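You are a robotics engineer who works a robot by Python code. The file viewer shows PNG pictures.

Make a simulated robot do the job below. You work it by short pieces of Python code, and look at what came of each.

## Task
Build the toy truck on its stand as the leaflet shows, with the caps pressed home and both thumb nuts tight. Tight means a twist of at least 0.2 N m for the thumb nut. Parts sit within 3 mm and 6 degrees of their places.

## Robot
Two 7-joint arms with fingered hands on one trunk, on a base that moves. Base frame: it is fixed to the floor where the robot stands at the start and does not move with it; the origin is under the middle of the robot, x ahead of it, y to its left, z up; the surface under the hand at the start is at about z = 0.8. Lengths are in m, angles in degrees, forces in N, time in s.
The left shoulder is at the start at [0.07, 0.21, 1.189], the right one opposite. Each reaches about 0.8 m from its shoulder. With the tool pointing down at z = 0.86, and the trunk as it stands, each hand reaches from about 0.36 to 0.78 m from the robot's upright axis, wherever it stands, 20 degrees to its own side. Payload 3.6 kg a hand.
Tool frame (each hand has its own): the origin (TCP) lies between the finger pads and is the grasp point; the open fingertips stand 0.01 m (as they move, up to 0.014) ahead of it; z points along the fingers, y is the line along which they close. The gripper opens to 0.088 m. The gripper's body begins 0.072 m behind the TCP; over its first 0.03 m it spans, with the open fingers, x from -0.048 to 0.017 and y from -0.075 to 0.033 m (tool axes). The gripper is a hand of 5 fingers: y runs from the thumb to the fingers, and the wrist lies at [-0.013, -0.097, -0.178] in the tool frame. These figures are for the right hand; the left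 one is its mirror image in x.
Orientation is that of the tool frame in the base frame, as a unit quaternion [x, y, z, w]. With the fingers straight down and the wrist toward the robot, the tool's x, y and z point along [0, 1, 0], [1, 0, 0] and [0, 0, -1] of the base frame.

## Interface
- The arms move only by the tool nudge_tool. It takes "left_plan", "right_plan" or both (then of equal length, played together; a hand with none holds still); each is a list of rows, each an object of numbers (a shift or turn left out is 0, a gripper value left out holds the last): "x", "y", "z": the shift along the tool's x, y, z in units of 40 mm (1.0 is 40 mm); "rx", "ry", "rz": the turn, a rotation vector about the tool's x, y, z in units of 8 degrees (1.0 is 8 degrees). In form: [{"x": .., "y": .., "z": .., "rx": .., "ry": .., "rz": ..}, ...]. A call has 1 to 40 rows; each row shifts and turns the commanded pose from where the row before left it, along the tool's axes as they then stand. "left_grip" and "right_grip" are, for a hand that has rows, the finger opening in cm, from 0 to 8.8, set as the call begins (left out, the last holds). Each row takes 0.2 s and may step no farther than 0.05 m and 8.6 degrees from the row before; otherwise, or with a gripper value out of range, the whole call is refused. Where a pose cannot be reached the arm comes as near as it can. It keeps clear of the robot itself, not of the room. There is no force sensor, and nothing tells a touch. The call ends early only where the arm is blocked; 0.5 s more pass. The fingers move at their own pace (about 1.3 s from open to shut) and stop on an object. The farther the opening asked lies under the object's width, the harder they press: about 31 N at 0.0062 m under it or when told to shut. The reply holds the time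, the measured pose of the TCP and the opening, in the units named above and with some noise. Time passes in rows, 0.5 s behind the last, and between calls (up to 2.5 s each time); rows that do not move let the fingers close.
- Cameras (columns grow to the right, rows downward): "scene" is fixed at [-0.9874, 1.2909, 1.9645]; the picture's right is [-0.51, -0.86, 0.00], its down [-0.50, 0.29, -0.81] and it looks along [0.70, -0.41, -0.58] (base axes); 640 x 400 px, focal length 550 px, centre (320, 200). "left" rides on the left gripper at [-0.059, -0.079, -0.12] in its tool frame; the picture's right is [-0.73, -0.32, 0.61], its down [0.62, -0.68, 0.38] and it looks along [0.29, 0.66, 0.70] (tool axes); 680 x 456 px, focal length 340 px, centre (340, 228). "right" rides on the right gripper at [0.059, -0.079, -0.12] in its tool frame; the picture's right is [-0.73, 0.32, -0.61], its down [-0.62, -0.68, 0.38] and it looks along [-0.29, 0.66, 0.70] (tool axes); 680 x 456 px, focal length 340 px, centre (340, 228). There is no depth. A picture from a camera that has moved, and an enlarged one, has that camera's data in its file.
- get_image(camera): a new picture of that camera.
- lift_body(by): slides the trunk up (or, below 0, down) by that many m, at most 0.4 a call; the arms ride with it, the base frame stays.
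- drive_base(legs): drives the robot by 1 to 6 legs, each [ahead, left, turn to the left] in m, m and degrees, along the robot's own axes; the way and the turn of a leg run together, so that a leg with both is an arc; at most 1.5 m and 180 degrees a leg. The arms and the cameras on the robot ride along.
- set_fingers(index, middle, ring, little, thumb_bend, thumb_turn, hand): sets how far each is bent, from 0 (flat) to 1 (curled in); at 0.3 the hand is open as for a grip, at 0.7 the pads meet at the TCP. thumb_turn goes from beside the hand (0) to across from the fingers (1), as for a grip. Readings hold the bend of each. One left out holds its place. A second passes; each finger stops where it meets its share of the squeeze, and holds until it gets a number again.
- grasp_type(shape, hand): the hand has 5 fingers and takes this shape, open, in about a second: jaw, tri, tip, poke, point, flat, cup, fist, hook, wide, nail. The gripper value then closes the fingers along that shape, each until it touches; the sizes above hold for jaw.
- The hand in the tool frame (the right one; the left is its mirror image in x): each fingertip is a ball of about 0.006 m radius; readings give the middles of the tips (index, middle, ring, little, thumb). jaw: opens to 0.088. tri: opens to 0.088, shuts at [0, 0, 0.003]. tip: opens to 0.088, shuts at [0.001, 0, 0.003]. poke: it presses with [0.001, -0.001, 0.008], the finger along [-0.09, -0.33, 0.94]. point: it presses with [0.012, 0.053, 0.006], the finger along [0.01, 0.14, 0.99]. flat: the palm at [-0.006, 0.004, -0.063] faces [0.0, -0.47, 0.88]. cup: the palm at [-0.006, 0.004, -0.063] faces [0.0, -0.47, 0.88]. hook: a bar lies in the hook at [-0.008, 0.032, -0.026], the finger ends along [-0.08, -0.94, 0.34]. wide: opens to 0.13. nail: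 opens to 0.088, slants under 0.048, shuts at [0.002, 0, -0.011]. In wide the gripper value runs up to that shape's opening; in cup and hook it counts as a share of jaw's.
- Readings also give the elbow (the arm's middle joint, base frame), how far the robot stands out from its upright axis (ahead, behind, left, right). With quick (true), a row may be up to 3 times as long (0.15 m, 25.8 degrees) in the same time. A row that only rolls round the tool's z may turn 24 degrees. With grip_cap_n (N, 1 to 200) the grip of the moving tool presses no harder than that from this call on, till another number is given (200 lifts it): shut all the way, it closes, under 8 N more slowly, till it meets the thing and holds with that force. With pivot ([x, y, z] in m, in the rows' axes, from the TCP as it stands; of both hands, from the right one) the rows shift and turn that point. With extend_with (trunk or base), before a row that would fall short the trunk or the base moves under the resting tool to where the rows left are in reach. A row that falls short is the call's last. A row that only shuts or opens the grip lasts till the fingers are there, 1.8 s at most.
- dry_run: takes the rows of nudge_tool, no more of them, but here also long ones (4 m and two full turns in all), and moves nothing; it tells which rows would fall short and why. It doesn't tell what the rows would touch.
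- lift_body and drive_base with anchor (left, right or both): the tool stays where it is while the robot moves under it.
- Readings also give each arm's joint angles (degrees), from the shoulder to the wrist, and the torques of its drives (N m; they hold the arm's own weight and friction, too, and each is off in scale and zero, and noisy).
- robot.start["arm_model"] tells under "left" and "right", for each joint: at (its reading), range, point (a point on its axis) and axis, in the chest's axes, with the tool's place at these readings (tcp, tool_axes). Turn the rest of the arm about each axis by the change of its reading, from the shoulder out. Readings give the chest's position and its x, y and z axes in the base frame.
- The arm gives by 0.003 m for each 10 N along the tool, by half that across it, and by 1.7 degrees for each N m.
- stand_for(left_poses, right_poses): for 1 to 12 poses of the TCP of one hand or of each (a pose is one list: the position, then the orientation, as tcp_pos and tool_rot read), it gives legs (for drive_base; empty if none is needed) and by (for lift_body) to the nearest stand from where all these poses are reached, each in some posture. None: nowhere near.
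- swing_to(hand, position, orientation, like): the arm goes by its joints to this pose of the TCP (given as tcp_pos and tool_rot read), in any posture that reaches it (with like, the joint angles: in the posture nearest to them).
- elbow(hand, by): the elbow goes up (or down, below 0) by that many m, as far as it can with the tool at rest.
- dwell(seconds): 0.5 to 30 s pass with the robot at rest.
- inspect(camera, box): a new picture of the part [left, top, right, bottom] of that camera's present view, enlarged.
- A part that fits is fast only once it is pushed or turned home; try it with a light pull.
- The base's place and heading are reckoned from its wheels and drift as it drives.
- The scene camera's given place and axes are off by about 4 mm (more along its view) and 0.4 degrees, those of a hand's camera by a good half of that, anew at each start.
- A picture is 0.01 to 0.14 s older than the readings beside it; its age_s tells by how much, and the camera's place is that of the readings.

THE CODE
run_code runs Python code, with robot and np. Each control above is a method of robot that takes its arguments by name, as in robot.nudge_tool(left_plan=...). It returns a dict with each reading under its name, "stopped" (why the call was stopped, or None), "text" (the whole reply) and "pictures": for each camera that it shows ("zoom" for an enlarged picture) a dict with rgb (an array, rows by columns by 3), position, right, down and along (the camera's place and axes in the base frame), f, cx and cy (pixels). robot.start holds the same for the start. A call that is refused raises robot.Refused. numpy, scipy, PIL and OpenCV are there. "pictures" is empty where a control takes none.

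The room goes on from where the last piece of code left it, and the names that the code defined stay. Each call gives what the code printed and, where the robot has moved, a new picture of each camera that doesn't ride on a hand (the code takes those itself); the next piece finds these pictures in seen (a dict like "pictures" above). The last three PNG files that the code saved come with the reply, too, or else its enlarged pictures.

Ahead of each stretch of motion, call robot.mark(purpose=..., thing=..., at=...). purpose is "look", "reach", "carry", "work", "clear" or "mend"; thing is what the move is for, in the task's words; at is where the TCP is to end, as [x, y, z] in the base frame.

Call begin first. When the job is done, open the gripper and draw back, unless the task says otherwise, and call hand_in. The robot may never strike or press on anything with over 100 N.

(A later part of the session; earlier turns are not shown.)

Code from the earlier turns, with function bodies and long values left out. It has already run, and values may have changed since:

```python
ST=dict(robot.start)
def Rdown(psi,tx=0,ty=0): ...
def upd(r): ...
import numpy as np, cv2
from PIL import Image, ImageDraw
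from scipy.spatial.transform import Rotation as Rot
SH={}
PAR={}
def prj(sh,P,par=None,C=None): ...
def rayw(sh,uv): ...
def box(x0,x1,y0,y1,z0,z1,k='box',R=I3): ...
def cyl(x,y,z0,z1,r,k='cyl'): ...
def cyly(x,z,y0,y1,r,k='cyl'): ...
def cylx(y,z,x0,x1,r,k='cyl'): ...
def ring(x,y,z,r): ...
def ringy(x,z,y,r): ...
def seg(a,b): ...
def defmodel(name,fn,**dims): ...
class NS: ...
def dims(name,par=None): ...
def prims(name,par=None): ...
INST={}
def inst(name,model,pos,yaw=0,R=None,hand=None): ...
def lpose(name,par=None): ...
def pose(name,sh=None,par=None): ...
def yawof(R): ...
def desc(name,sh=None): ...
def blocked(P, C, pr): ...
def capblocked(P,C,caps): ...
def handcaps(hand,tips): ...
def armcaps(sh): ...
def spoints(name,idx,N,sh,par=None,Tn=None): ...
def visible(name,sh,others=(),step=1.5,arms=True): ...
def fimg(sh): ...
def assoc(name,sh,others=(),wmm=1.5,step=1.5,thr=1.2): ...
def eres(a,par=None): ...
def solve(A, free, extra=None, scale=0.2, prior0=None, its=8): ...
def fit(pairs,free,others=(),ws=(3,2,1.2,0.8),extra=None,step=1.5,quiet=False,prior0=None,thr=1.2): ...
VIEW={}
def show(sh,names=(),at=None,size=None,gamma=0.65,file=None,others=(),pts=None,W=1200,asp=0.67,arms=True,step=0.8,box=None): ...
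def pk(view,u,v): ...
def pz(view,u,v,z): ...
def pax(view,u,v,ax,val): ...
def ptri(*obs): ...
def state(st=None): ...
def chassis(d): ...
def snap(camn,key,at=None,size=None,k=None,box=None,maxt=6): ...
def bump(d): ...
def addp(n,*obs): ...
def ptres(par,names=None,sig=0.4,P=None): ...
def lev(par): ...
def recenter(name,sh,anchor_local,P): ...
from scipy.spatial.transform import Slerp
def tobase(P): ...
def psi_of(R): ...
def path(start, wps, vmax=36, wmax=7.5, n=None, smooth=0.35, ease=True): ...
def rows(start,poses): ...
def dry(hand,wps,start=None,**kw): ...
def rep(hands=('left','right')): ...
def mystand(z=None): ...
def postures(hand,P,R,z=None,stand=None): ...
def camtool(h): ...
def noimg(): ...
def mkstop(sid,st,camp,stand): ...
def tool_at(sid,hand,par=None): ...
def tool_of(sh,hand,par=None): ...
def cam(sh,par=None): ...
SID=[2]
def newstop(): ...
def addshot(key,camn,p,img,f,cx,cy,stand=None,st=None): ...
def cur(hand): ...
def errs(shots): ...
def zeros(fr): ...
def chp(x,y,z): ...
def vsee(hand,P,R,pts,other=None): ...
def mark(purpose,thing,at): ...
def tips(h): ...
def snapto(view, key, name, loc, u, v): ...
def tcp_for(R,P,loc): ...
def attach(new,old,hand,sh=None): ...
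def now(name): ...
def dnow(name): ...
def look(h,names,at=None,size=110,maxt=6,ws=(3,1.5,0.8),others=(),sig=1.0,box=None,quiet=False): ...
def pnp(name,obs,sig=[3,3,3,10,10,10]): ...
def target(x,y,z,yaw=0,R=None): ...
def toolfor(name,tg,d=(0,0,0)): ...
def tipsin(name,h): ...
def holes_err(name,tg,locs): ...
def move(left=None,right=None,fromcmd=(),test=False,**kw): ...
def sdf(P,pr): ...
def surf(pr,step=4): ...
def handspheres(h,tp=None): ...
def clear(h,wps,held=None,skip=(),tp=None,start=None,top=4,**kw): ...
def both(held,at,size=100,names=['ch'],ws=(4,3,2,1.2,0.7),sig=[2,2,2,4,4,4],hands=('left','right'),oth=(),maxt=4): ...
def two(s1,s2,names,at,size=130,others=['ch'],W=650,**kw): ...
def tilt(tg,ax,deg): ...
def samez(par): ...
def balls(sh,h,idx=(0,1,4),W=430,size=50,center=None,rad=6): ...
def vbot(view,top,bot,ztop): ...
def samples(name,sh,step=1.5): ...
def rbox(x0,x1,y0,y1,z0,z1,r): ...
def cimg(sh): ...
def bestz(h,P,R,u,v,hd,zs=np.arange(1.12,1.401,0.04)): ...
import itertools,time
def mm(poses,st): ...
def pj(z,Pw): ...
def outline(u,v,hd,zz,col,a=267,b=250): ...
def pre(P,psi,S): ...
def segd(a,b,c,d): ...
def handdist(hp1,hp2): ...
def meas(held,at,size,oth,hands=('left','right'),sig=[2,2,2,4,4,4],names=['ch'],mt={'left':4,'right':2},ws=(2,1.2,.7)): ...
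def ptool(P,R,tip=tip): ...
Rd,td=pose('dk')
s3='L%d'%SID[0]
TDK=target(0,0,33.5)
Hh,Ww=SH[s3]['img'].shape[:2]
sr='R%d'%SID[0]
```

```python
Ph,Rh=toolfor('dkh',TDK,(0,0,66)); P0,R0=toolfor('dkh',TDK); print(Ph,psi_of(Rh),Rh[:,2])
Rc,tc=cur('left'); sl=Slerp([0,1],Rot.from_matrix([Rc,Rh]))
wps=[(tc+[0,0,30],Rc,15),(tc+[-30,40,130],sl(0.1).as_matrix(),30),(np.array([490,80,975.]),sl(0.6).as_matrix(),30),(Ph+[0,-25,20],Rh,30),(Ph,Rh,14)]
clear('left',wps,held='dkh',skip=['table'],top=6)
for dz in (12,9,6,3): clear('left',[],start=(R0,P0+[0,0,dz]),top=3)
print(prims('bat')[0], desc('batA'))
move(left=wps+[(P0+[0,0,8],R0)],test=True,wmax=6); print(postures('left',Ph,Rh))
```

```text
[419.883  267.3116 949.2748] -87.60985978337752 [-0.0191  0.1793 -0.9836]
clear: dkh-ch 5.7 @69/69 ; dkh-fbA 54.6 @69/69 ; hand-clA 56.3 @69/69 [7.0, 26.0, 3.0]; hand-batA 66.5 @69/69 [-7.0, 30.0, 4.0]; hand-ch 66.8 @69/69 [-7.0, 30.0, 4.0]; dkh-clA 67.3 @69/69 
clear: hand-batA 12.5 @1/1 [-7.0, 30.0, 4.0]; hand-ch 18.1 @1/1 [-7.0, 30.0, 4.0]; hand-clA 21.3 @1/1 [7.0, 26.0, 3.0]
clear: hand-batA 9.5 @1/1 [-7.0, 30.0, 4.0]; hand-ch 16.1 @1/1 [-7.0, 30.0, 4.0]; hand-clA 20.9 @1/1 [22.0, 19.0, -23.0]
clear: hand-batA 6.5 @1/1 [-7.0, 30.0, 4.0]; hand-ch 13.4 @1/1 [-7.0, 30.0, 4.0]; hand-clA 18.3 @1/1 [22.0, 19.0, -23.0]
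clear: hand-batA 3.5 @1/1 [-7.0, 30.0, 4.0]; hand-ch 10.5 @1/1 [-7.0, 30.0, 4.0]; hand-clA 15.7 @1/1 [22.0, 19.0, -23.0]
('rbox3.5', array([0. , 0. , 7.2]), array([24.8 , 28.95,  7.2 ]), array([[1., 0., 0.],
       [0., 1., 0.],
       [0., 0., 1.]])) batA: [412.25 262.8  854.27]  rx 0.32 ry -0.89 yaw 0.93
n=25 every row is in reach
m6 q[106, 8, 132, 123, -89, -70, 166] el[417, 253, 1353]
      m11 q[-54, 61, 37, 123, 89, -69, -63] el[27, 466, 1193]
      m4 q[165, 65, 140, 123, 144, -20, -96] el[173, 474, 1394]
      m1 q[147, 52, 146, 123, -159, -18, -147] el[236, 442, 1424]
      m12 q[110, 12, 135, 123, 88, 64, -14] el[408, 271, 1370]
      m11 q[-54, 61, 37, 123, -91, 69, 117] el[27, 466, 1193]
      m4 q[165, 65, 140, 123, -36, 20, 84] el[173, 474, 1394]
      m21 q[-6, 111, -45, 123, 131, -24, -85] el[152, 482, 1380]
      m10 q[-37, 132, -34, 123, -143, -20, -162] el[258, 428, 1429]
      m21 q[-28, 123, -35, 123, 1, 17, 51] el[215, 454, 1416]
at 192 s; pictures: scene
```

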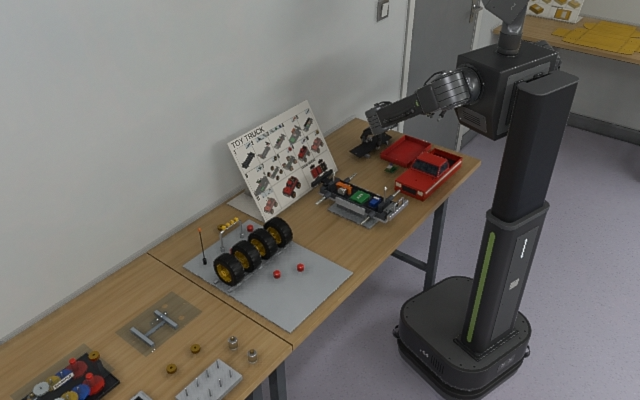

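```python
Ph,Rh=toolfor('dkh',TDK,(0,0,70))
wps=[(tc+[0,0,30],Rc,15),(tc+[-30,40,130],sl(0.1).as_matrix(),30),(np.array([490,80,975.]),sl(0.6).as_matrix(),30),(Ph+[0,-25,16],Rh,30),(Ph,Rh,14)]
mark('carry','black deck',P0); move(left=wps,wmax=6)
OTH=['clA','motA','batA','svA','fbA','rbA']
def measw(held,oth,boxL=[0,0,680,456],at=None,size=330,rs=.3,ws=(3,2,1.2,.7),sig=[3,3,3,4,4,4],names=['ch'],hands=('left','right'),boxR=None,mt=(12,9)):
    ss=[]
    for h in hands:
        k='err_%d_%s'%(SID[0],h); s='%s%d'%(h[0].upper(),SID[0]); bx=boxL if h=='left' else boxR
        if bx is not None: snap(h,s,box=bx,maxt=mt[0])
        else: snap(h,s,at=at,size=size,maxt=mt[1])
        ss.append(s)
    fit([(held,s) for s in ss if s[0].lower()==INST[held]['hand'][0]],{'pose_'+held:sig},ws=ws,others=list(names)+list(oth),quiet=True)
    for h,s in zip(hands,ss):
        k='err_%d_%s'%(SID[0],h); fit([(o,s) for o in names],{k:[rs,rs,rs,2,2,2]},ws=(3,1.5,.8),others=list(names)+[held]+list(oth)); print(k,PAR[k].round(2))
    return ss
ss=measw('dkh',OTH,at=chp(0,0,55))
HL=[(-105,0,0),(105,0,0)]; holes_err('dkh',TDK,HL); tipsin('dkh','left')
Hh,Ww=SH[ss[0]]['img'].shape[:2]; show(ss[0],['dkh','ch'],box=[0,0,Ww,Hh],W=1300,file='c',step=2,others=OTH)
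show(ss[1],['dkh','ch'],at=chp(0,0,55),size=320,W=1200,file='d',step=2,others=OTH)
```

```text
left rows 23 at [422.6 265.3 955.1] off [ 2.7 -2.   1.9] deg [-0.4   0.23  1.14] w 11.0 q [63.6, 104.4, -97.6, 124.0, 104.8, -44.1, -64.9]
stop 84 t 197.2 chest z 1.2862
  ch/L84 n=1259/1425 med=0.09 in0.3=84%
err_84_left [ 0.52 -0.1   0.05 -0.67 -0.29  0.26]
  ch/R84 n=1570/1877 med=0.22 in0.3=62%
err_84_right [ 0.26  0.14 -0.04  0.21 -0.48 -3.81]
dkh errors [[1.62, -5.38, 70.36], [1.5, -0.24, 75.59]] rot [-2.18 -1.45  1.37]
left tips tool [[-6.7, 9.3, 2.2], [6.2, 8.4, 1.2], [21.1, -5.1, -58.2], [-3.3, -1.1, -0.3]] bend [0.68, 0.69, 1.0, 1.0, 0.75, 1.0]
tips in dkh [[-4.9, -3.3, -8.6], [8.0, -2.1, -7.9], [-1.7, 6.4, -3.9]]
at 197 s; pictures: scene, c.png, d.png
```

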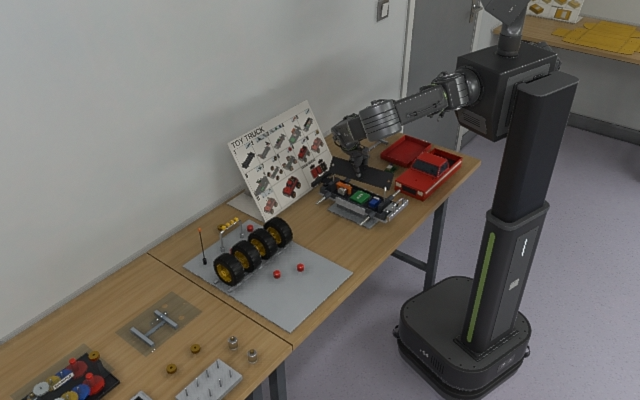

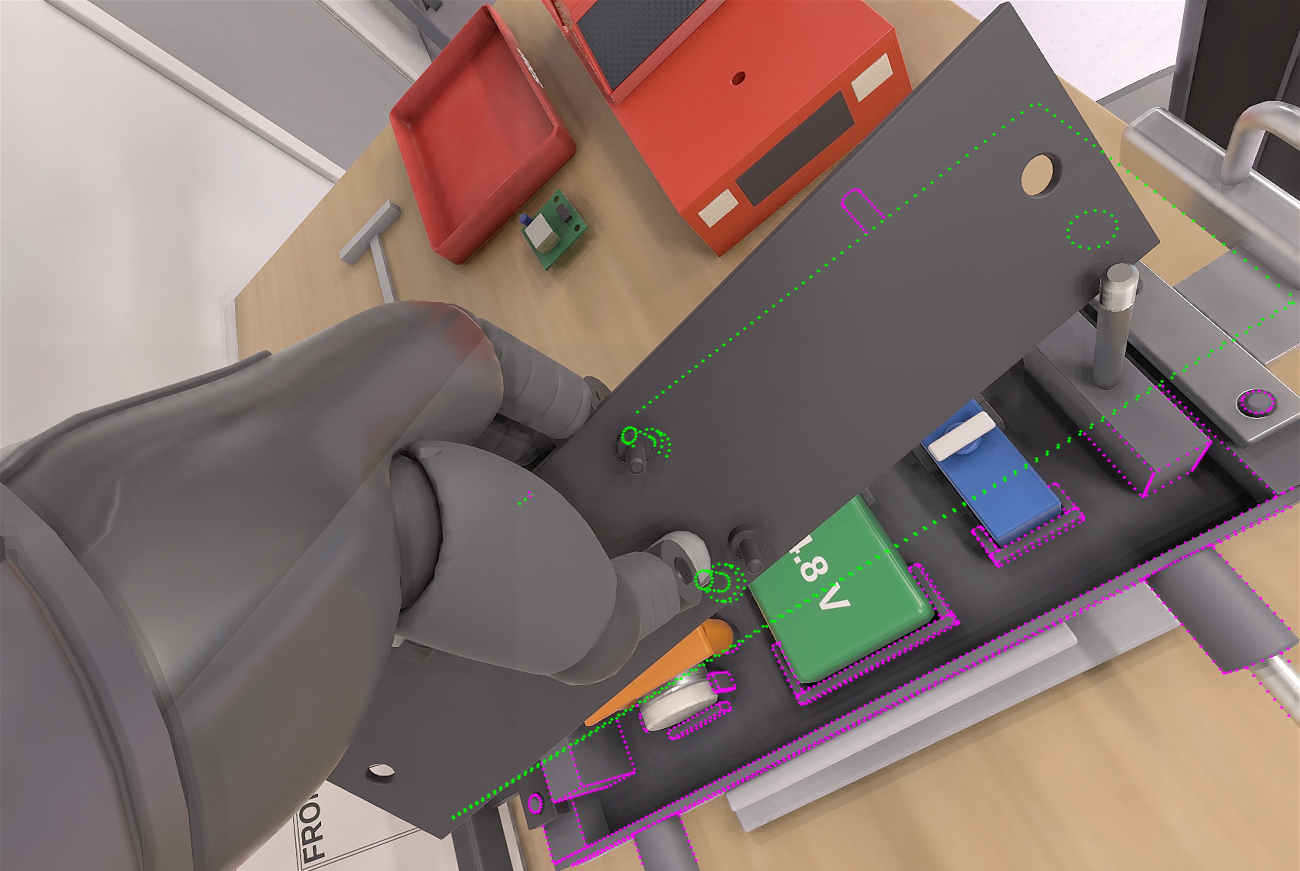

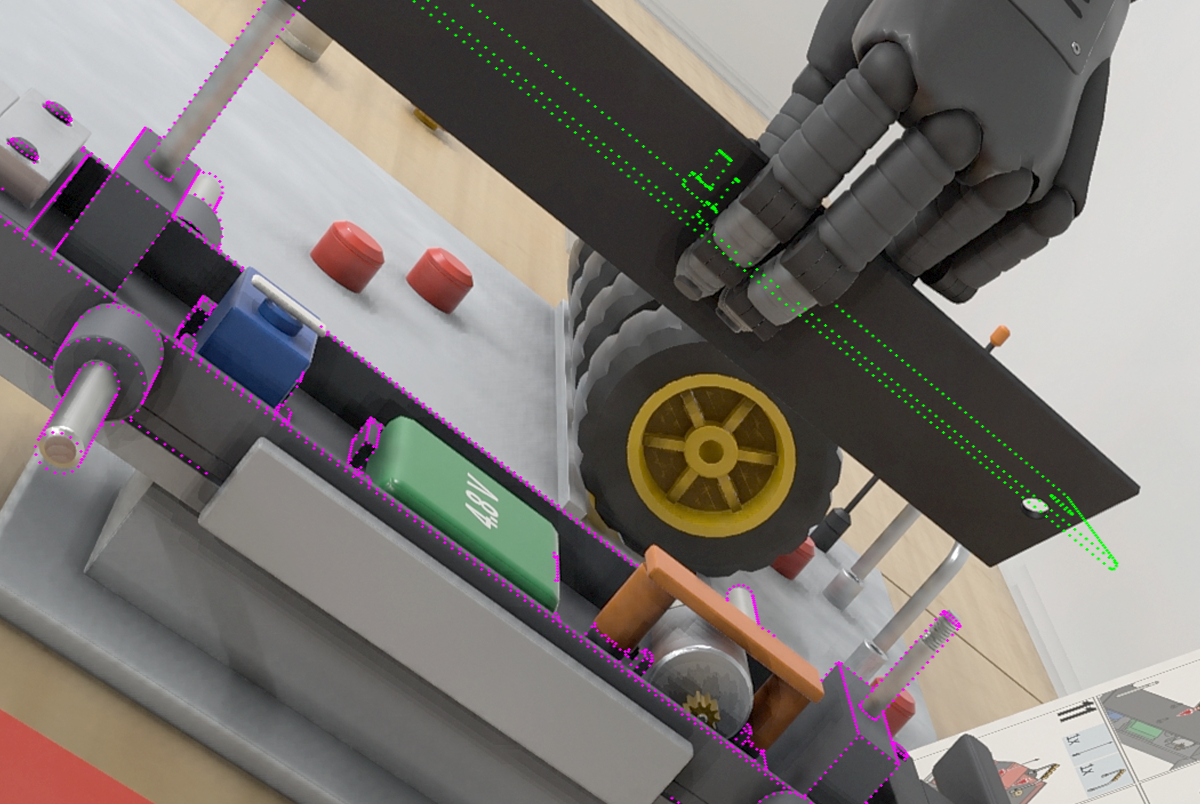

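```python
pnp('dkh',[('c',1040,175,(-105,0,2)),('c',1007,2,(-115.9,-28.9,2)),('c',1160,240,(-115.9,28.9,2)),('c',443,838,(115.9,28.9,2)),('c',380,773,(105,0,2)),('c',637,465,(-11.85,-17.97,13.9)),('c',756,567,(-11.85,17.97,13.9)),('d',1138,490,(115.9,-28.9,0)),('d',992,567,(115.9,28.9,0)),('d',1035,508,(105,0,0))],sig=[30,30,30,90,90,90])
print(dnow('dkh'))
fit([('dkh',ss[0])],{'pose_dkh':[10,10,10,20,20,20]},ws=(2,1.2,.8),others=['ch'],prior0=None); print(dnow('dkh')); tipsin('dkh','left'); print(lpose('dkh'))
clear('left',[],held='dkh',top=5)
show(ss[0],['dkh','ch'],box=[0,0,Ww,Hh],W=1100,file='c',step=2,others=OTH)
show(ss[1],['dkh','ch'],at=chp(-20,0,85),size=320,W=1100,file='d',step=2,others=OTH)
```

```text
pnp rms 0.21
dkh: [418.5  254.67 958.89] rx -53.62 ry 0.03 yaw 7.85
  dkh/L84 n=435/442 med=0.08 in0.3=80%
dkh: [418.44 254.92 959.18] rx -53.08 ry 0.03 yaw 7.86
left tips tool [[-6.7, 9.3, 2.2], [6.2, 8.4, 1.2], [21.1, -5.1, -58.2], [-3.3, -1.1, -0.3]] bend [0.68, 0.69, 1.0, 1.0, 0.75, 1.0]
tips in dkh [[-2.5, 6.8, -3.5], [10.4, 5.9, -3.1], [1.6, 9.1, 6.7]]
(array([[ 0.9973, -0.0332, -0.0658],
       [-0.0737, -0.4434, -0.8933],
       [ 0.0005,  0.8957, -0.4447]]), array([-4.1882,  9.0464, -5.4612]))
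clear: dkh-ch 0.0 @1/1 ; dkh-fbA 43.7 @1/1 ; dkh-clA 50.5 @1/1 ; dkh-svA 53.8 @1/1 ; dkh-motA 55.7 @1/1
at 197 s; pictures: c.png, d.png
```

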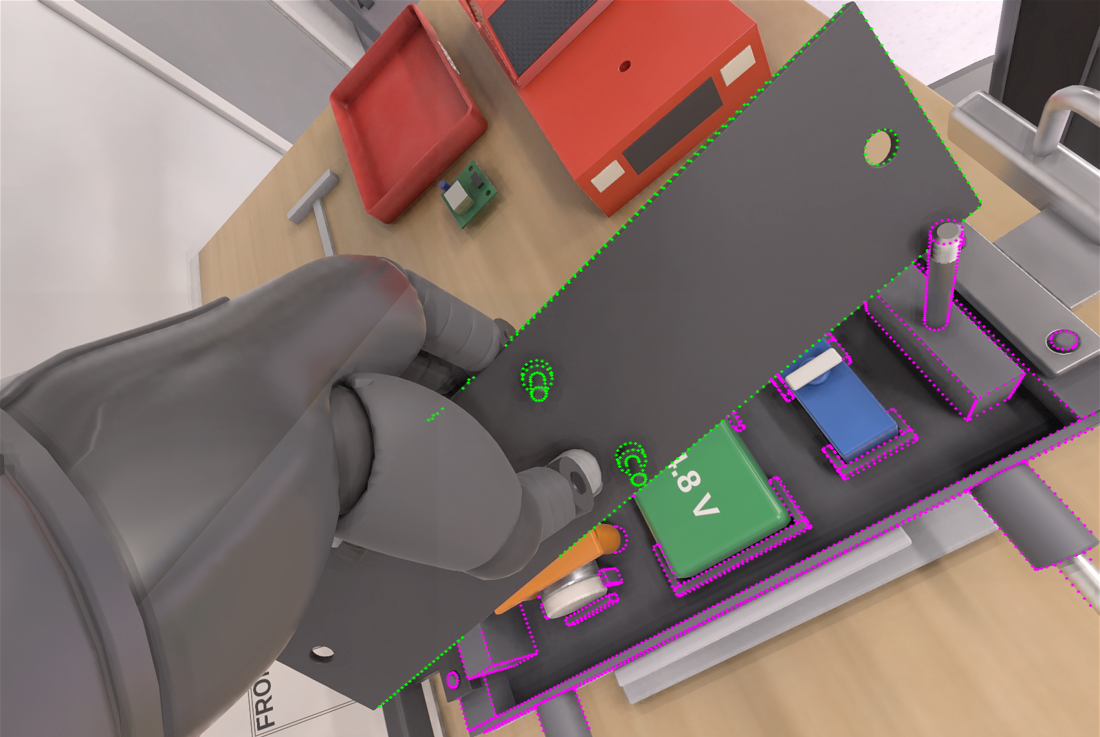

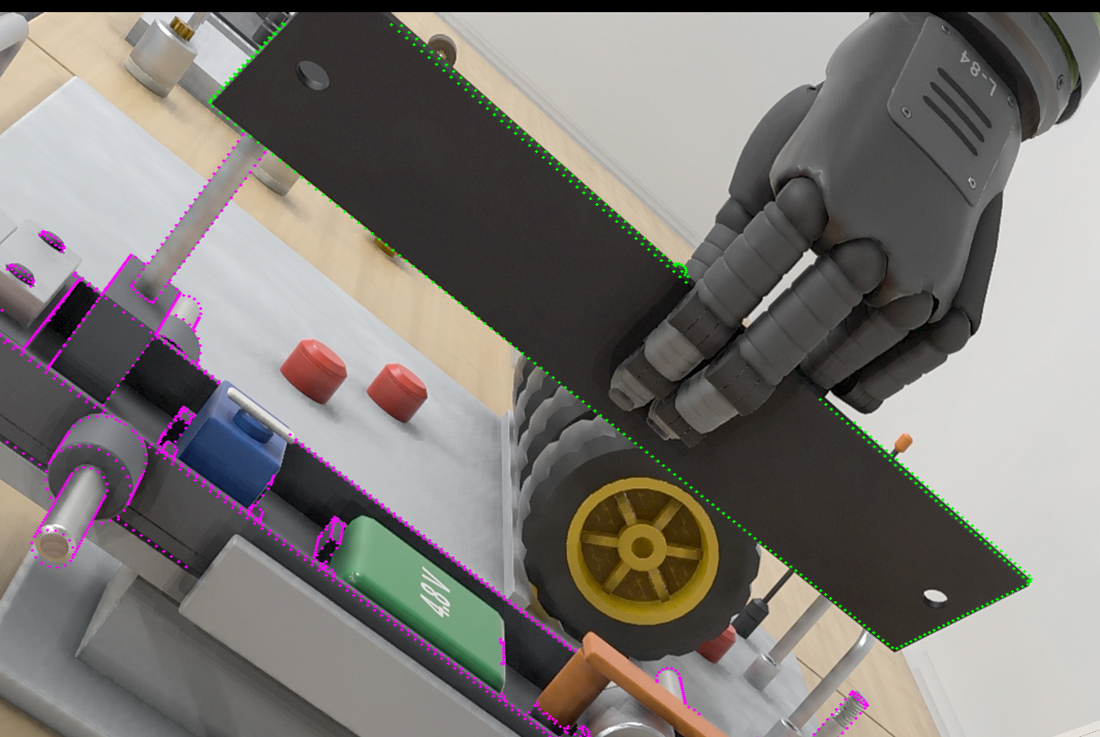

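```python
print(ST['left_joint angles'],ST['left_joint torques'])
am=robot.start['arm_model']['left']; print([j['range'] for j in am['joints']] if 'joints' in am else am)
for dz in (70,20):
  P_,R_=toolfor('dkh',TDK,(0,0,dz)); print(dz,P_,R_.round(2))
  for z in (1.29,1.35,1.40): print(z,postures('left',P_,R_,z=z))
```

```text
[63.6, 104.4, -97.6, 124.0, 104.8, -44.1, -64.9] [-0.12, 6.61, 3.73, -0.33, -1.2, -1.12, -0.72]
{'at': [54.21, 121.98, -35.57, 119.75, 111.35, -63.1, 9.87], 'range': [[-66.0, 170.0], [-23.0, 147.0], [-147.0, 147.0], [2.0, 144.0], [-164.0, 164.0], [-81.0, 81.0], [-172.0, 172.0]], 'point': [[0.0678, 0.1407, 0.0005], [0.0678, 0.2086, 0.0006], [0.0282, 0.2866, 0.0291], [-0.0387, 0.4776, 0.1066], [0.0537, 0.4892, 0.1357], [0.2465, 0.4588, 0.1694], [0.2797, 0.4588, 0.1256]], 'axis': [[0.0, -1.0, -0.0014], [0.5833, -0.0011, 0.8123], [0.4302, -0.8478, -0.3101], [0.2212, 0.432, -0.8743], [-0.9733, 0.1536, -0.1703], [-0.1371, -0.985, -0.1049], [-0.6043, -0.0007, 0.7967]], 'slides': [False, False, False, False, False, False, False], 'tcp': [0.3439, 0.4464, -0.0081], 'tool_axes': [[0.0005, 1.0, 0.0013], [1.0, -0.0005, 0.0032], [0.0032, 0.0013, -1.0]]}
70 [423.6302 271.2457 962.5728] [[ 1.   -0.07  0.  ]
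 [-0.03 -0.44  0.9 ]
 [-0.07 -0.89 -0.44]]
1.29 m7 q[-59, 136, 8, 129, 74, -58, 1] el[330, 398, 1382]
1.35 m4 q[92, 61, -142, 121, 61, -75, -5] el[287, 450, 1333]
1.4 m9 q[79, 58, -136, 113, 57, -72, -4] el[296, 439, 1346]
      m1 q[63, 63, -115, 113, -128, 80, 170] el[260, 452, 1316]
20 [423.6302 271.2457 912.5728] [[ 1.   -0.07  0.  ]
 [-0.03 -0.44  0.9 ]
 [-0.07 -0.89 -0.44]]
1.29 m3 q[95, 62, -144, 123, 62, -76, -5] el[285, 451, 1280]
1.35 m9 q[79, 58, -136, 113, 57, -72, -4] el[296, 439, 1296]
      m1 q[63, 63, -115, 113, -128, 80, 170] el[260, 452, 1266]
1.4 m0 q[77, -23, 144, 103, -66, -14, -168] el[399, 88, 1312]
      m13 q[68, 54, -130, 103, 54, -68, -5] el[301, 424, 1309]
      m0 q[77, -23, 144, 103, 114, 14, 12] el[399, 88, 1312]
      m2 q[54, 58, -111, 103, -131, 75, 169] el[265, 437, 1284]
at 197 s; pictures: none, as the robot has not moved
```

```python
PA,RA=toolfor('dkh',TDK,(0,0,70)); PB,RB=toolfor('dkh',TDK,(0,0,15))
Lq=[('left',PA,RA),('left',PB,RB),('left',(461,-31,816),Rdown(-84)),('left',(425,262,900),Rdown(-90))]
res=[]
for u,v,hd,z in itertools.product((-0.05,-0.0,0.053),(-0.02,-0.07,-0.12),(-17,-8,0,10),(1.29,1.35,1.40)):
    m_=mm(Lq,(u,v,z,hd)); res.append((round(min(m_[:2])),u,v,hd,z,np.round(m_).astype(int).tolist()))
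res.sort(reverse=True)
for r in res[:25]: print(r)
print([r for r in res if r[1]==0.053 and r[2]==-0.02])
for dz in (30,20,15,10,5,0):
    P_,R_=toolfor('dkh',TDK,(0,0,dz)); print(dz,end=' '); clear('left',[],start=(R_,P_),top=3)
```

```text
(17, -0.05, -0.12, 0, 1.4, [17, 19, -6, 13])
(16, -0.05, -0.12, -8, 1.4, [16, 21, 38, 18])
(15, -0.0, -0.12, 10, 1.4, [15, 17, 26, 18])
(15, -0.05, -0.12, 10, 1.4, [15, 20, -35, -20])
(15, -0.05, -0.12, -17, 1.4, [15, 22, 45, 19])
(14, -0.05, -0.07, 10, 1.4, [14, 17, -39, 14])
(14, -0.05, -0.07, 0, 1.4, [14, 17, -10, 23])
(14, -0.05, -0.12, -17, 1.35, [14, 16, 50, 21])
(14, -0.05, -0.12, -17, 1.29, [14, 14, 52, 20])
(13, -0.0, -0.07, 10, 1.4, [13, 15, -2, 25])
(13, -0.0, -0.12, 0, 1.4, [13, 17, 45, 22])
(13, -0.0, -0.12, -8, 1.4, [13, 18, 50, 24])
(13, -0.0, -0.12, -17, 1.4, [13, 20, 53, 26])
(13, -0.05, -0.02, 10, 1.4, [13, 15, -47, 24])
(13, -0.05, -0.02, -17, 1.4, [13, 17, 47, 32])
(13, -0.05, -0.07, -8, 1.4, [13, 17, 35, 25])
(13, -0.05, -0.07, -17, 1.4, [13, 18, 49, 26])
(13, -0.05, -0.12, 0, 1.35, [13, 17, 42, 17])
(12, 0.053, -0.12, 10, 1.4, [12, 15, 40, 26])
(12, 0.053, -0.12, -17, 1.4, [12, 19, 62, 29])
(12, -0.0, -0.07, 10, 1.35, [12, 13, 31, 26])
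(12, -0.0, -0.07, -17, 1.4, [12, 17, 57, 31])
(12, -0.0, -0.12, 10, 1.35, [12, 15, 38, 20])
(12, -0.05, -0.02, 0, 1.4, [12, 16, -18, 29])
(12, -0.05, -0.02, -8, 1.4, [12, 16, 28, 32])
[(10, 0.053, -0.02, 10, 1.4, [10, 13, 26, 37]), (10, 0.053, -0.02, 0, 1.4, [10, 13, 39, 41]), (9, 0.053, -0.02, -8, 1.4, [9, 13, 49, 42]), (9, 0.053, -0.02, -17, 1.4, [9, 14, 59, 41]), (8, 0.053, -0.02, 10, 1.35, [8, 10, 33, 36]), (8, 0.053, -0.02, 10, 1.29, [9, 8, 38, 33]), (7, 0.053, -0.02, 0, 1.35, [7, 10, 45, 40]), (6, 0.053, -0.02, -8, 1.35, [6, 9, 53, 41]), (5, 0.053, -0.02, -17, 1.35, [5, 10, 54, 31]), (4, 0.053, -0.02, 0, 1.29, [4, 7, 48, 35]), (4, 0.053, -0.02, -17, 1.29, [7, 4, 42, 29]), (3, 0.053, -0.02, -8, 1.29, [3, 6, 49, 37])]
30 clear: hand-clA 26.6 @1/1 [6.0, 22.0, -13.0]; hand-batA 28.2 @1/1 [6.0, 33.0, -24.0]; hand-ch 29.5 @1/1 [6.0, 33.0, -24.0]
20 clear: hand-batA 18.2 @1/1 [6.0, 33.0, -24.0]; hand-ch 20.5 @1/1 [6.0, 33.0, -24.0]; hand-clA 20.9 @1/1 [6.0, 22.0, -13.0]
15 clear: hand-batA 13.2 @1/1 [6.0, 33.0, -24.0]; hand-ch 16.4 @1/1 [6.0, 33.0, -24.0]; hand-clA 19.0 @1/1 [6.0, 19.0, -10.0]
10 clear: hand-batA 8.2 @1/1 [6.0, 33.0, -24.0]; hand-ch 12.6 @1/1 [6.0, 33.0, -24.0]; hand-clA 15.4 @1/1 [22.0, 9.0, -26.0]
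5 clear: hand-batA 3.2 @1/1 [6.0, 33.0, -24.0]; hand-ch 8.6 @1/1 [6.0, 31.0, -29.0]; hand-clA 11.6 @1/1 [22.0, 9.0, -26.0]
0 clear: hand-batA -1.8 @1/1 [6.0, 33.0, -24.0]; hand-ch 4.7 @1/1 [6.0, 33.0, -24.0]; hand-clA 8.5 @1/1 [22.0, 9.0, -26.0]
at 197 s; pictures: none, as the robot has not moved
```

```python
mark('mend','black deck',PA)
Rc,tc=cur('left')
move(left=[(tc+[0,-12,6],Rc,8)])
upd(robot.lift_body(by=float(1.402-ST['chest position'][2]))); newstop(); rep()
s='L%d'%SID[0]; snap('left',s,box=[0,0,680,456],maxt=9)
fit([('dkh',s)],{'pose_dkh':[5,5,5,10,10,10]},ws=(4,3,2,1.2,.8),others=['ch']); print(lpose('dkh')); tipsin('dkh','left')
PA,RA=toolfor('dkh',TDK,(0,0,76))
wps=[(PA+[0,0,30],RA,20),(PA,RA,14)]
clear('left',wps,held='dkh',top=3)
move(left=wps+[(toolfor('dkh',TDK,(0,0,4))[0],RA)],test=True,wmax=5)
Hh,Ww=SH[s]['img'].shape[:2]; show(s,['dkh'],box=[0,0,Ww,Hh],W=1000,file='c',step=2)
```

```text
left rows 2 at [421.  256.5 960.7] off [-0.9  3.4 -0.7] deg [-0.3 -0.3 -0.6] w 10.4 q [63.5, 104.1, -96.5, 126.0, 102.6, -44.3, -61.9]
stop 85 t 198.2 chest z 1.2855
left [ 420.6  257.3 1076. ] psi -87.5 z [-0.0202  0.1782 -0.9838] w 9.9 q [63.3, 104.0, -96.0, 126.0, 102.7, -44.9, -62.0]
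right [ 400.2 -221.7 1098.7] psi 74.7 z [ 0.1404  0.5115 -0.8477] w 47.0 q [31.2, 56.8, -54.5, 108.5, 125.3, -48.0, -80.2]
t 200.2 chest z 1.4007
  dkh/L86 n=117/422 med=0.24 in0.3=57%
(array([[ 0.998 , -0.0546, -0.0319],
       [-0.0543, -0.4806, -0.8753],
       [ 0.0324,  0.8753, -0.4826]]), array([-4.5152,  8.8863, -6.763 ]))
left tips tool [[-6.0, 6.4, 2.0], [8.1, 7.9, 1.2], [20.2, -3.9, -55.4], [-0.5, -4.0, 0.7]] bend [0.71, 0.7, 1.0, 1.0, 0.67, 1.0]
tips in dkh [[-1.1, 8.9, -2.0], [12.9, 6.8, -3.4], [4.9, 12.5, 7.5]]
clear: dkh-ch 15.7 @33/33 ; dkh-fbA 61.6 @33/33 ; hand-clA 63.7 @33/33 [7.0, 32.0, -24.0]
n=16 every row is in reach
at 200 s; pictures: scene, c.png
```

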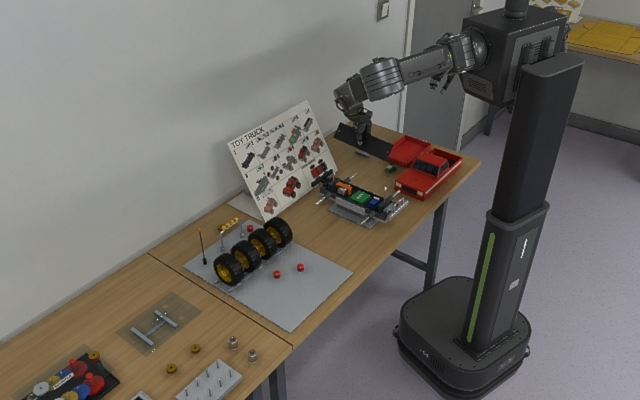

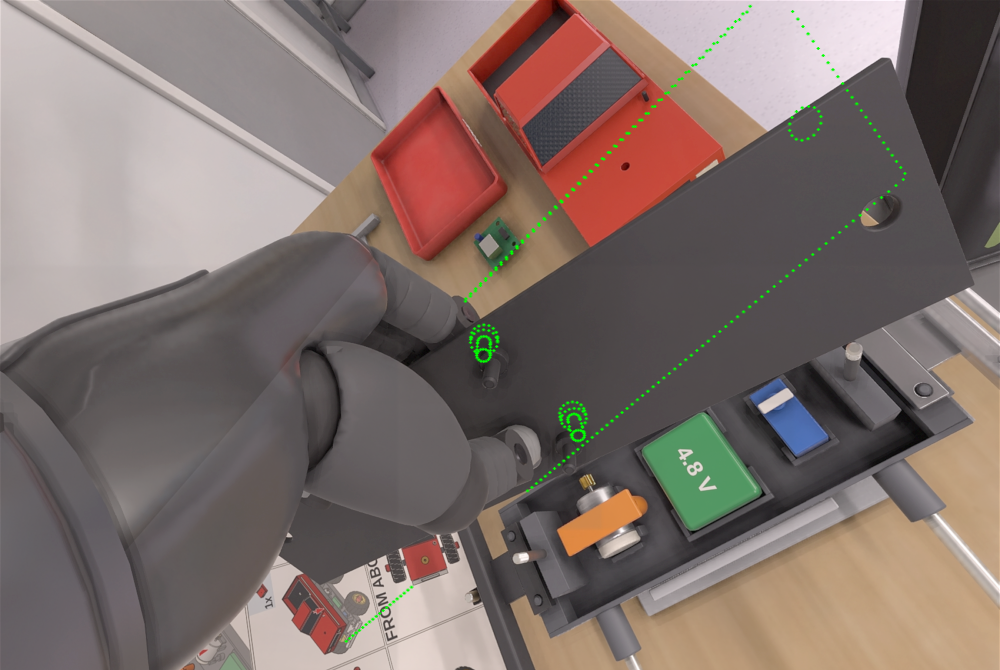

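```python
pnp('dkh',[('c',881,212,(-105,0,2)),('c',889,59,(-115.9,-28.9,2)),('c',973,286,(-115.9,28.9,2)),('c',318,584,(115.9,28.9,2)),('c',490,383,(-11.85,-17.97,13.9)),('c',567,470,(-11.85,17.97,13.9))],sig=[30,30,30,90,90,90])
print(dnow('dkh'))
fit([('dkh',s)],{'pose_dkh':[10,10,10,20,20,20]},ws=(3,2,1.2,.8),others=['ch']); print(dnow('dkh')); tipsin('dkh','left'); print(lpose('dkh'))
sr='R%d'%SID[0]; snap('right',sr,at=cur('left')[1],size=300,maxt=6)
show(s,['dkh'],box=[0,0,Ww,Hh],W=1000,file='c',step=2); show(sr,['dkh'],at=cur('left')[1],size=300,W=1000,file='d',step=2)
```

```text
pnp rms 0.15
dkh: [ 419.47  250.29 1080.09] rx -53.12 ry 0.97 yaw -7.35
  dkh/L86 n=423/427 med=0.09 in0.3=79%
dkh: [ 419.22  250.39 1079.55] rx -52.75 ry 1.34 yaw -7.26
left tips tool [[-6.0, 6.4, 2.0], [8.1, 7.9, 1.2], [20.2, -3.9, -55.4], [-0.5, -4.0, 0.7]] bend [0.71, 0.7, 1.0, 1.0, 0.67, 1.0]
tips in dkh [[-4.3, 5.4, -4.0], [9.9, 5.4, -2.9], [-0.6, 9.4, 6.5]]
(array([[ 0.985 ,  0.0954,  0.1435],
       [ 0.1712, -0.4476, -0.8777],
       [-0.0195,  0.8891, -0.4572]]), array([-1.7442,  6.042 , -4.7017]))
at 200 s; pictures: c.png, d.png
```

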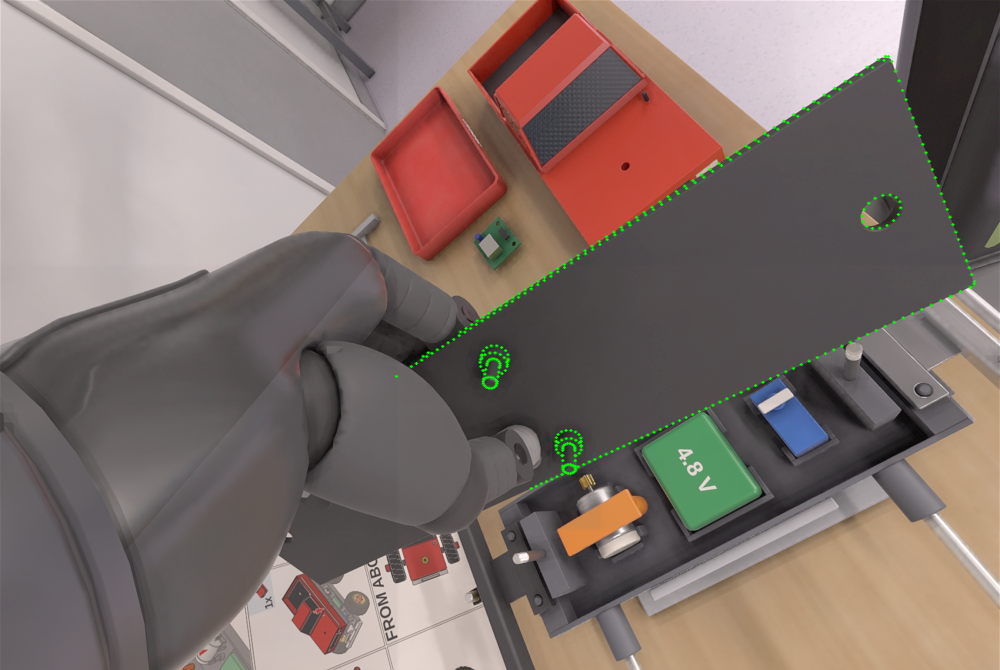

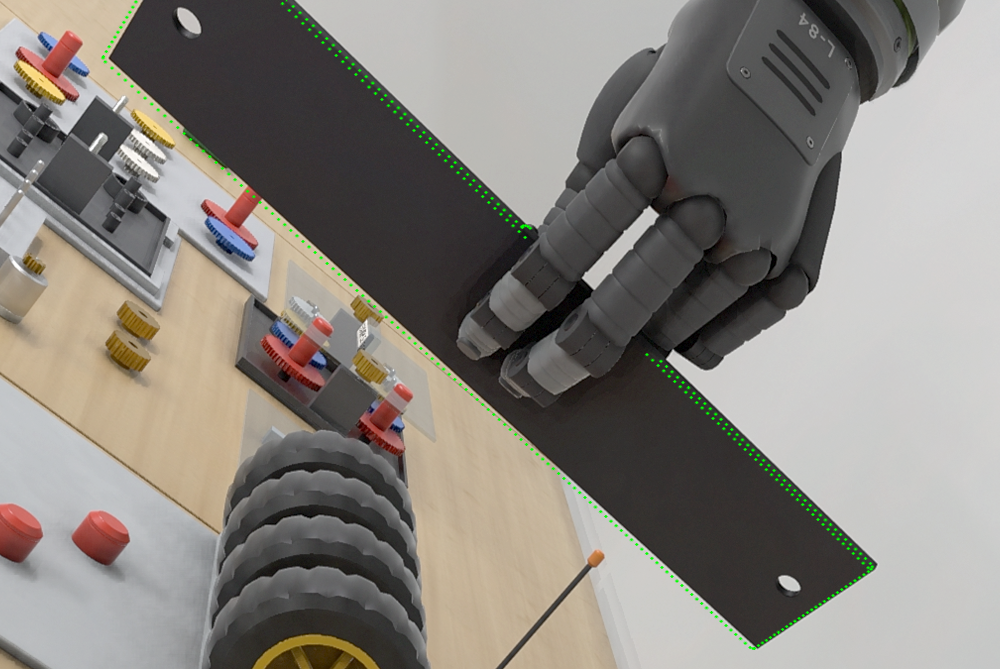

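```python
PA,RA=toolfor('dkh',TDK,(0,0,78)); print(postures('left',PA,RA))
wps=[(PA+[0,0,25],RA,20),(PA,RA,14)]
clear('left',wps,held='dkh',top=3)
ok=move(left=wps+[(toolfor('dkh',TDK,(0,0,4))[0],RA)],test=True,wmax=5)
if ok:
    move(left=wps,wmax=5)
    ss=measw('dkh',OTH,at=chp(0,0,65),ws=(4,3,2,1.2,.7),sig=[5,5,5,8,8,8])
    holes_err('dkh',TDK,HL); tipsin('dkh','left')
    Hh,Ww=SH[ss[0]]['img'].shape[:2]; show(ss[0],['dkh','ch'],box=[0,0,Ww,Hh],W=1200,file='c',step=2,others=OTH)
    show(ss[1],['dkh','ch'],at=chp(0,0,65),size=320,W=1200,file='d',step=2,others=OTH)
```

```text
m7 q[80, 59, -138, 118, 47, -73, 14] el[288, 445, 1350]
      m5 q[80, 59, -138, 118, -133, 73, -166] el[288, 445, 1350]
clear: dkh-ch 17.7 @33/33 ; dkh-fbA 63.1 @33/33 ; hand-clA 64.3 @33/33 [7.0, 32.0, -24.0]
n=16 every row is in reach
left rows 14 at [418.9 269.6 969.2] off [-0.5  0.1  0.6] deg [-0.18  0.07 -0.12] w 9.6 q [69.9, 63.4, -124.3, 119.3, 44.0, -78.7, 9.3]
stop 87 t 203.8 chest z 1.4006
  ch/L87 n=747/865 med=0.07 in0.3=91%
err_87_left [ 0.21 -0.02 -0.06 -0.27 -1.36  0.27]
  ch/R87 n=2212/2233 med=0.10 in0.3=86%
err_87_right [ 0.07 -0.02  0.04  0.34  0.48 -1.11]
dkh errors [[-0.98, -0.13, 76.29], [-1.06, -2.34, 81.44]] rot [-0.06 -1.4  -0.6 ]
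left tips tool [[-6.0, 6.4, 2.0], [7.7, 7.7, 2.0], [20.2, -3.9, -55.4], [-0.5, -4.0, 0.7]] bend [0.71, 0.7, 1.0, 1.0, 0.68, 1.0]
tips in dkh [[-4.2, 5.3, -3.9], [9.5, 6.2, -3.4], [-0.3, 9.4, 6.6]]
at 204 s; pictures: scene, c.png, d.png
```

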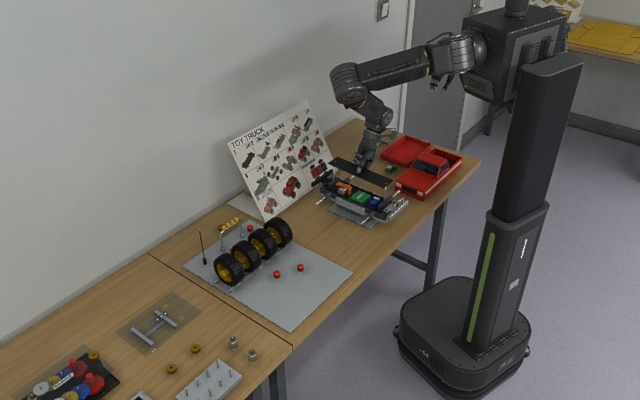

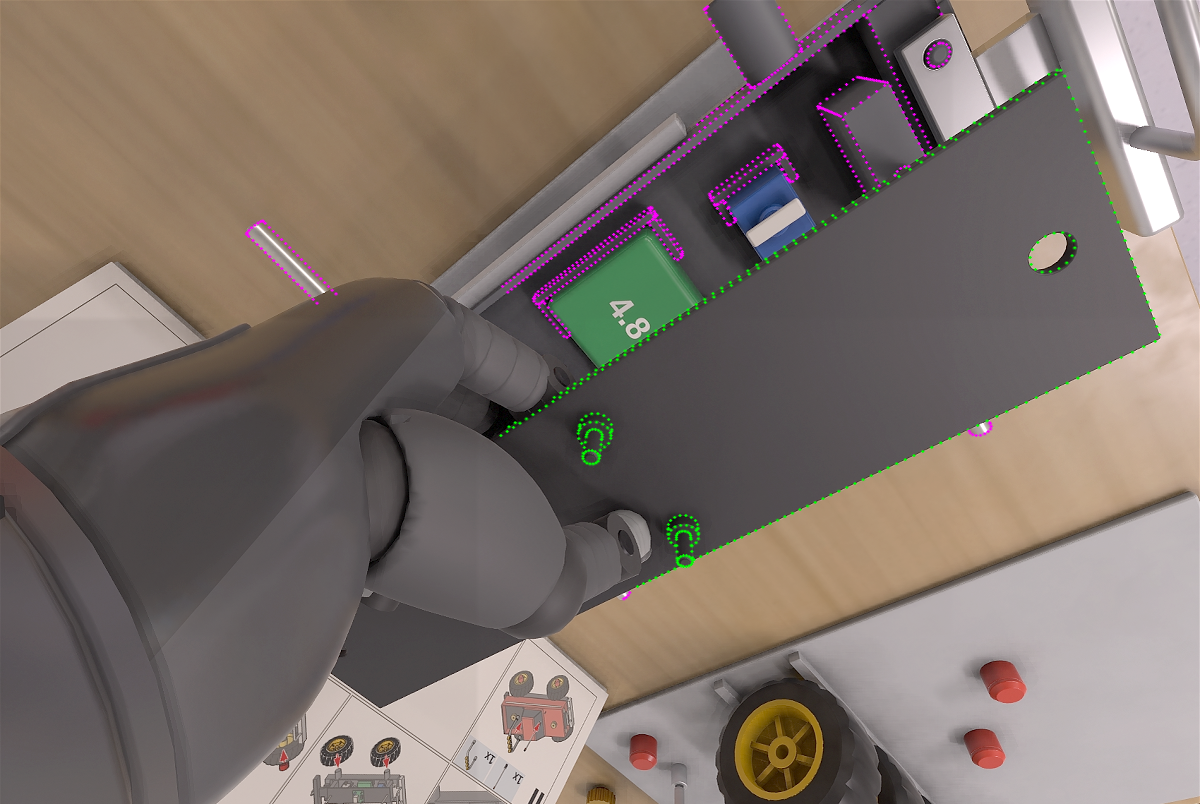

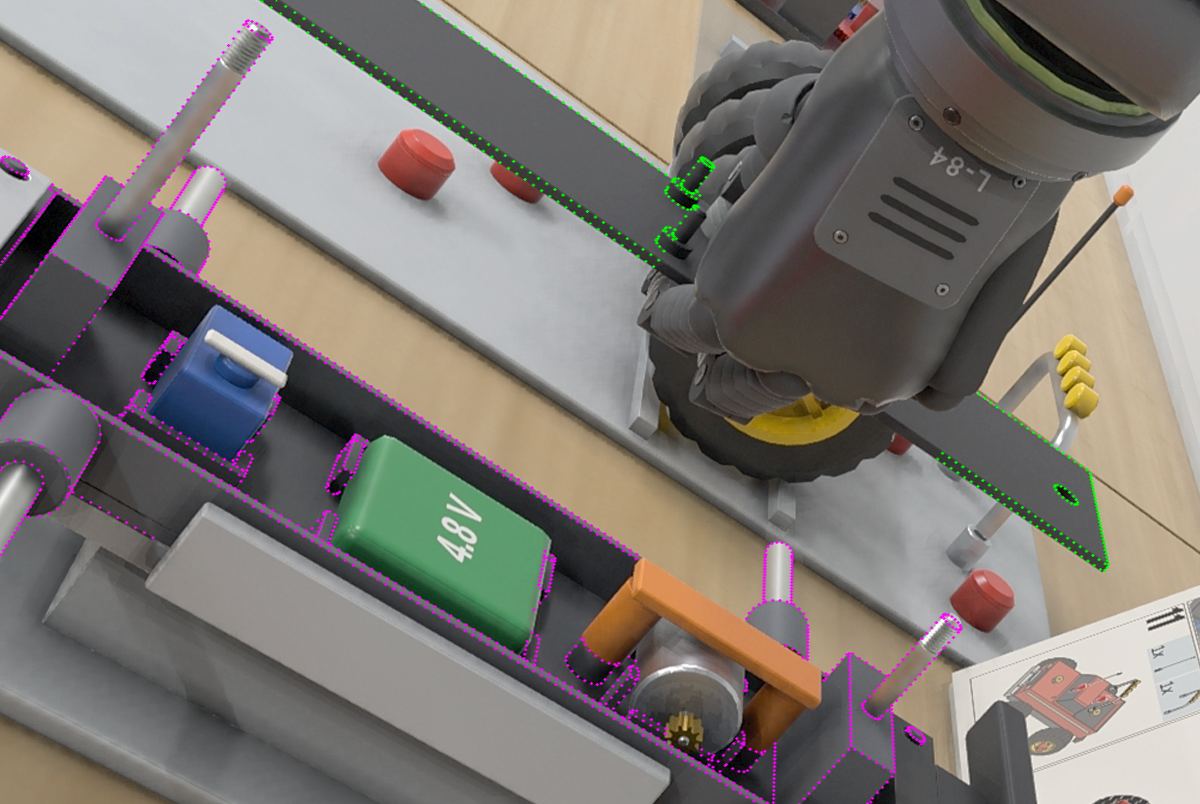

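```python
fit([('dkh',ss[0]),('dkh',ss[1])],{'pose_dkh':[5,5,5,8,8,8]},ws=(1.2,.7),others=['ch']); holes_err('dkh',TDK,HL)
mark('carry','black deck',toolfor('dkh',TDK,(0,0,4))[0])
P1,R1=toolfor('dkh',TDK,(0,0,63.5))
move(left=[(P1,R1,6)])
ss=measw('dkh',OTH,at=chp(-5,0,70),size=350,ws=(2,1.2,.7),sig=[3,3,3,4,4,4]); holes_err('dkh',TDK,HL)
fit([('dkh',ss[0]),('dkh',ss[1])],{'pose_dkh':[5,5,5,8,8,8]},ws=(1.2,.7),others=['ch']); holes_err('dkh',TDK,HL)
for h,s_ in zip(('left','right'),ss): snap(h,s_+'z',at=chp(-105,0,90),size=50,maxt=2)
two(ss[0]+'z',ss[1]+'z',['dkh','ch'],chp(-105,0,92),size=50,others=[],step=1.2)
```

```text
dkh/L87 n=420/423 med=0.08 in0.3=95%
  dkh/R87 n=519/538 med=0.18 in0.3=70%
dkh errors [[-0.92, -0.13, 76.27], [-0.99, -2.22, 81.3]] rot [-0.01 -1.37 -0.57]
left rows 5 at [419.8 269.6 954.7] off [0.3 0.2 0.6] deg [-0.24 -0.15 -0.15] w 9.6 q [68.0, 61.7, -124.1, 115.8, 44.9, -76.5, 8.7]
stop 88 t 205.2 chest z 1.4006
  ch/L88 n=763/855 med=0.06 in0.3=92%
err_88_left [ 0.07  0.01 -0.01 -0.67 -0.6  -0.57]
  ch/R88 n=2091/2114 med=0.10 in0.3=87%
err_88_right [ 0.06 -0.02  0.04  0.39  0.48 -1.02]
dkh errors [[-0.49, -0.0, 63.22], [-0.5, -0.87, 63.9]] rot [-0.18 -0.18 -0.24]
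  dkh/L88 n=422/423 med=0.08 in0.3=95%
  dkh/R88 n=538/541 med=0.12 in0.3=73%
dkh errors [[-0.39, -0.03, 63.23], [-0.39, -0.8, 63.82]] rot [-0.11 -0.16 -0.21]
at 205 s; pictures: scene, c.png
```

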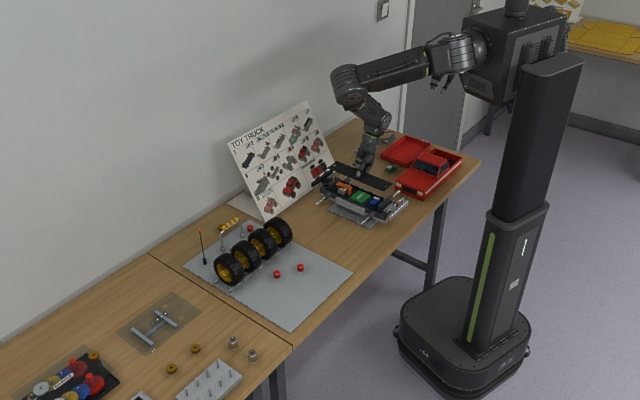

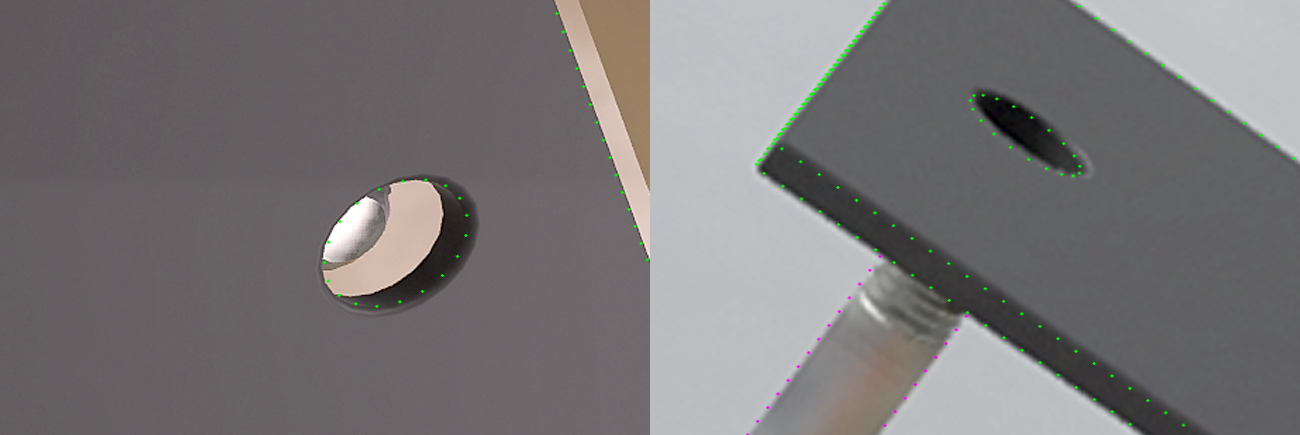

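```python
P1,R1=toolfor('dkh',TDK,(0,0,62)); P2,R2=toolfor('dkh',TDK,(0,0,54)); P3,R3=toolfor('dkh',TDK,(0,0,37.5))
move(left=[(P1,R1,2),(P2,R2,4),(P3,R3,7)],ease=False)
ss=measw('dkh',OTH,at=chp(-5,0,60),size=350,ws=(3,2,1.2,.7),sig=[3,3,3,4,4,4]); holes_err('dkh',TDK,HL)
fit([('dkh',ss[0]),('dkh',ss[1])],{'pose_dkh':[5,5,5,8,8,8]},ws=(1.2,.7),others=['ch']); holes_err('dkh',TDK,HL)
snap('left',ss[0]+'z',at=chp(-105,0,72),size=60,maxt=2); snap('right',ss[1]+'z',at=chp(105,0,68),size=50,maxt=1)
a=show(ss[0]+'z',['dkh','ch'],at=chp(-105,0,75),size=60,W=650,file=False,step=1.5); b=show(ss[1]+'z',['dkh','ch'],at=chp(105,0,68),size=50,W=650,file=False,step=1.2); h=min(len(a),len(b)); Image.fromarray(np.hstack([a[:h],b[:h]])).save('c.png')
```

```text
left rows 6 at [419.9 269.7 928.7] off [0.4 0.3 0.5] deg [0.29 0.2  0.39] w 9.6 q [64.7, 58.4, -123.9, 110.5, 44.7, -74.0, 9.6]
stop 89 t 206.7 chest z 1.4006
  ch/L89 n=773/828 med=0.06 in0.3=92%
err_89_left [ 0.07  0.02 -0.07 -0.59 -0.16  0.15]
  ch/R89 n=2104/2125 med=0.11 in0.3=86%
err_89_right [ 0.05 -0.02  0.04  0.34  0.62 -1.  ]
dkh errors [[-0.29, -0.28, 38.56], [-0.29, 0.68, 37.78]] rot [0.33 0.21 0.26]
  dkh/L89 n=414/416 med=0.08 in0.3=93%
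  dkh/R89 n=532/536 med=0.19 in0.3=75%
dkh errors [[-0.15, -0.36, 38.68], [-0.15, 0.7, 37.85]] rot [0.31 0.23 0.29]
at 207 s; pictures: scene, c.png
```

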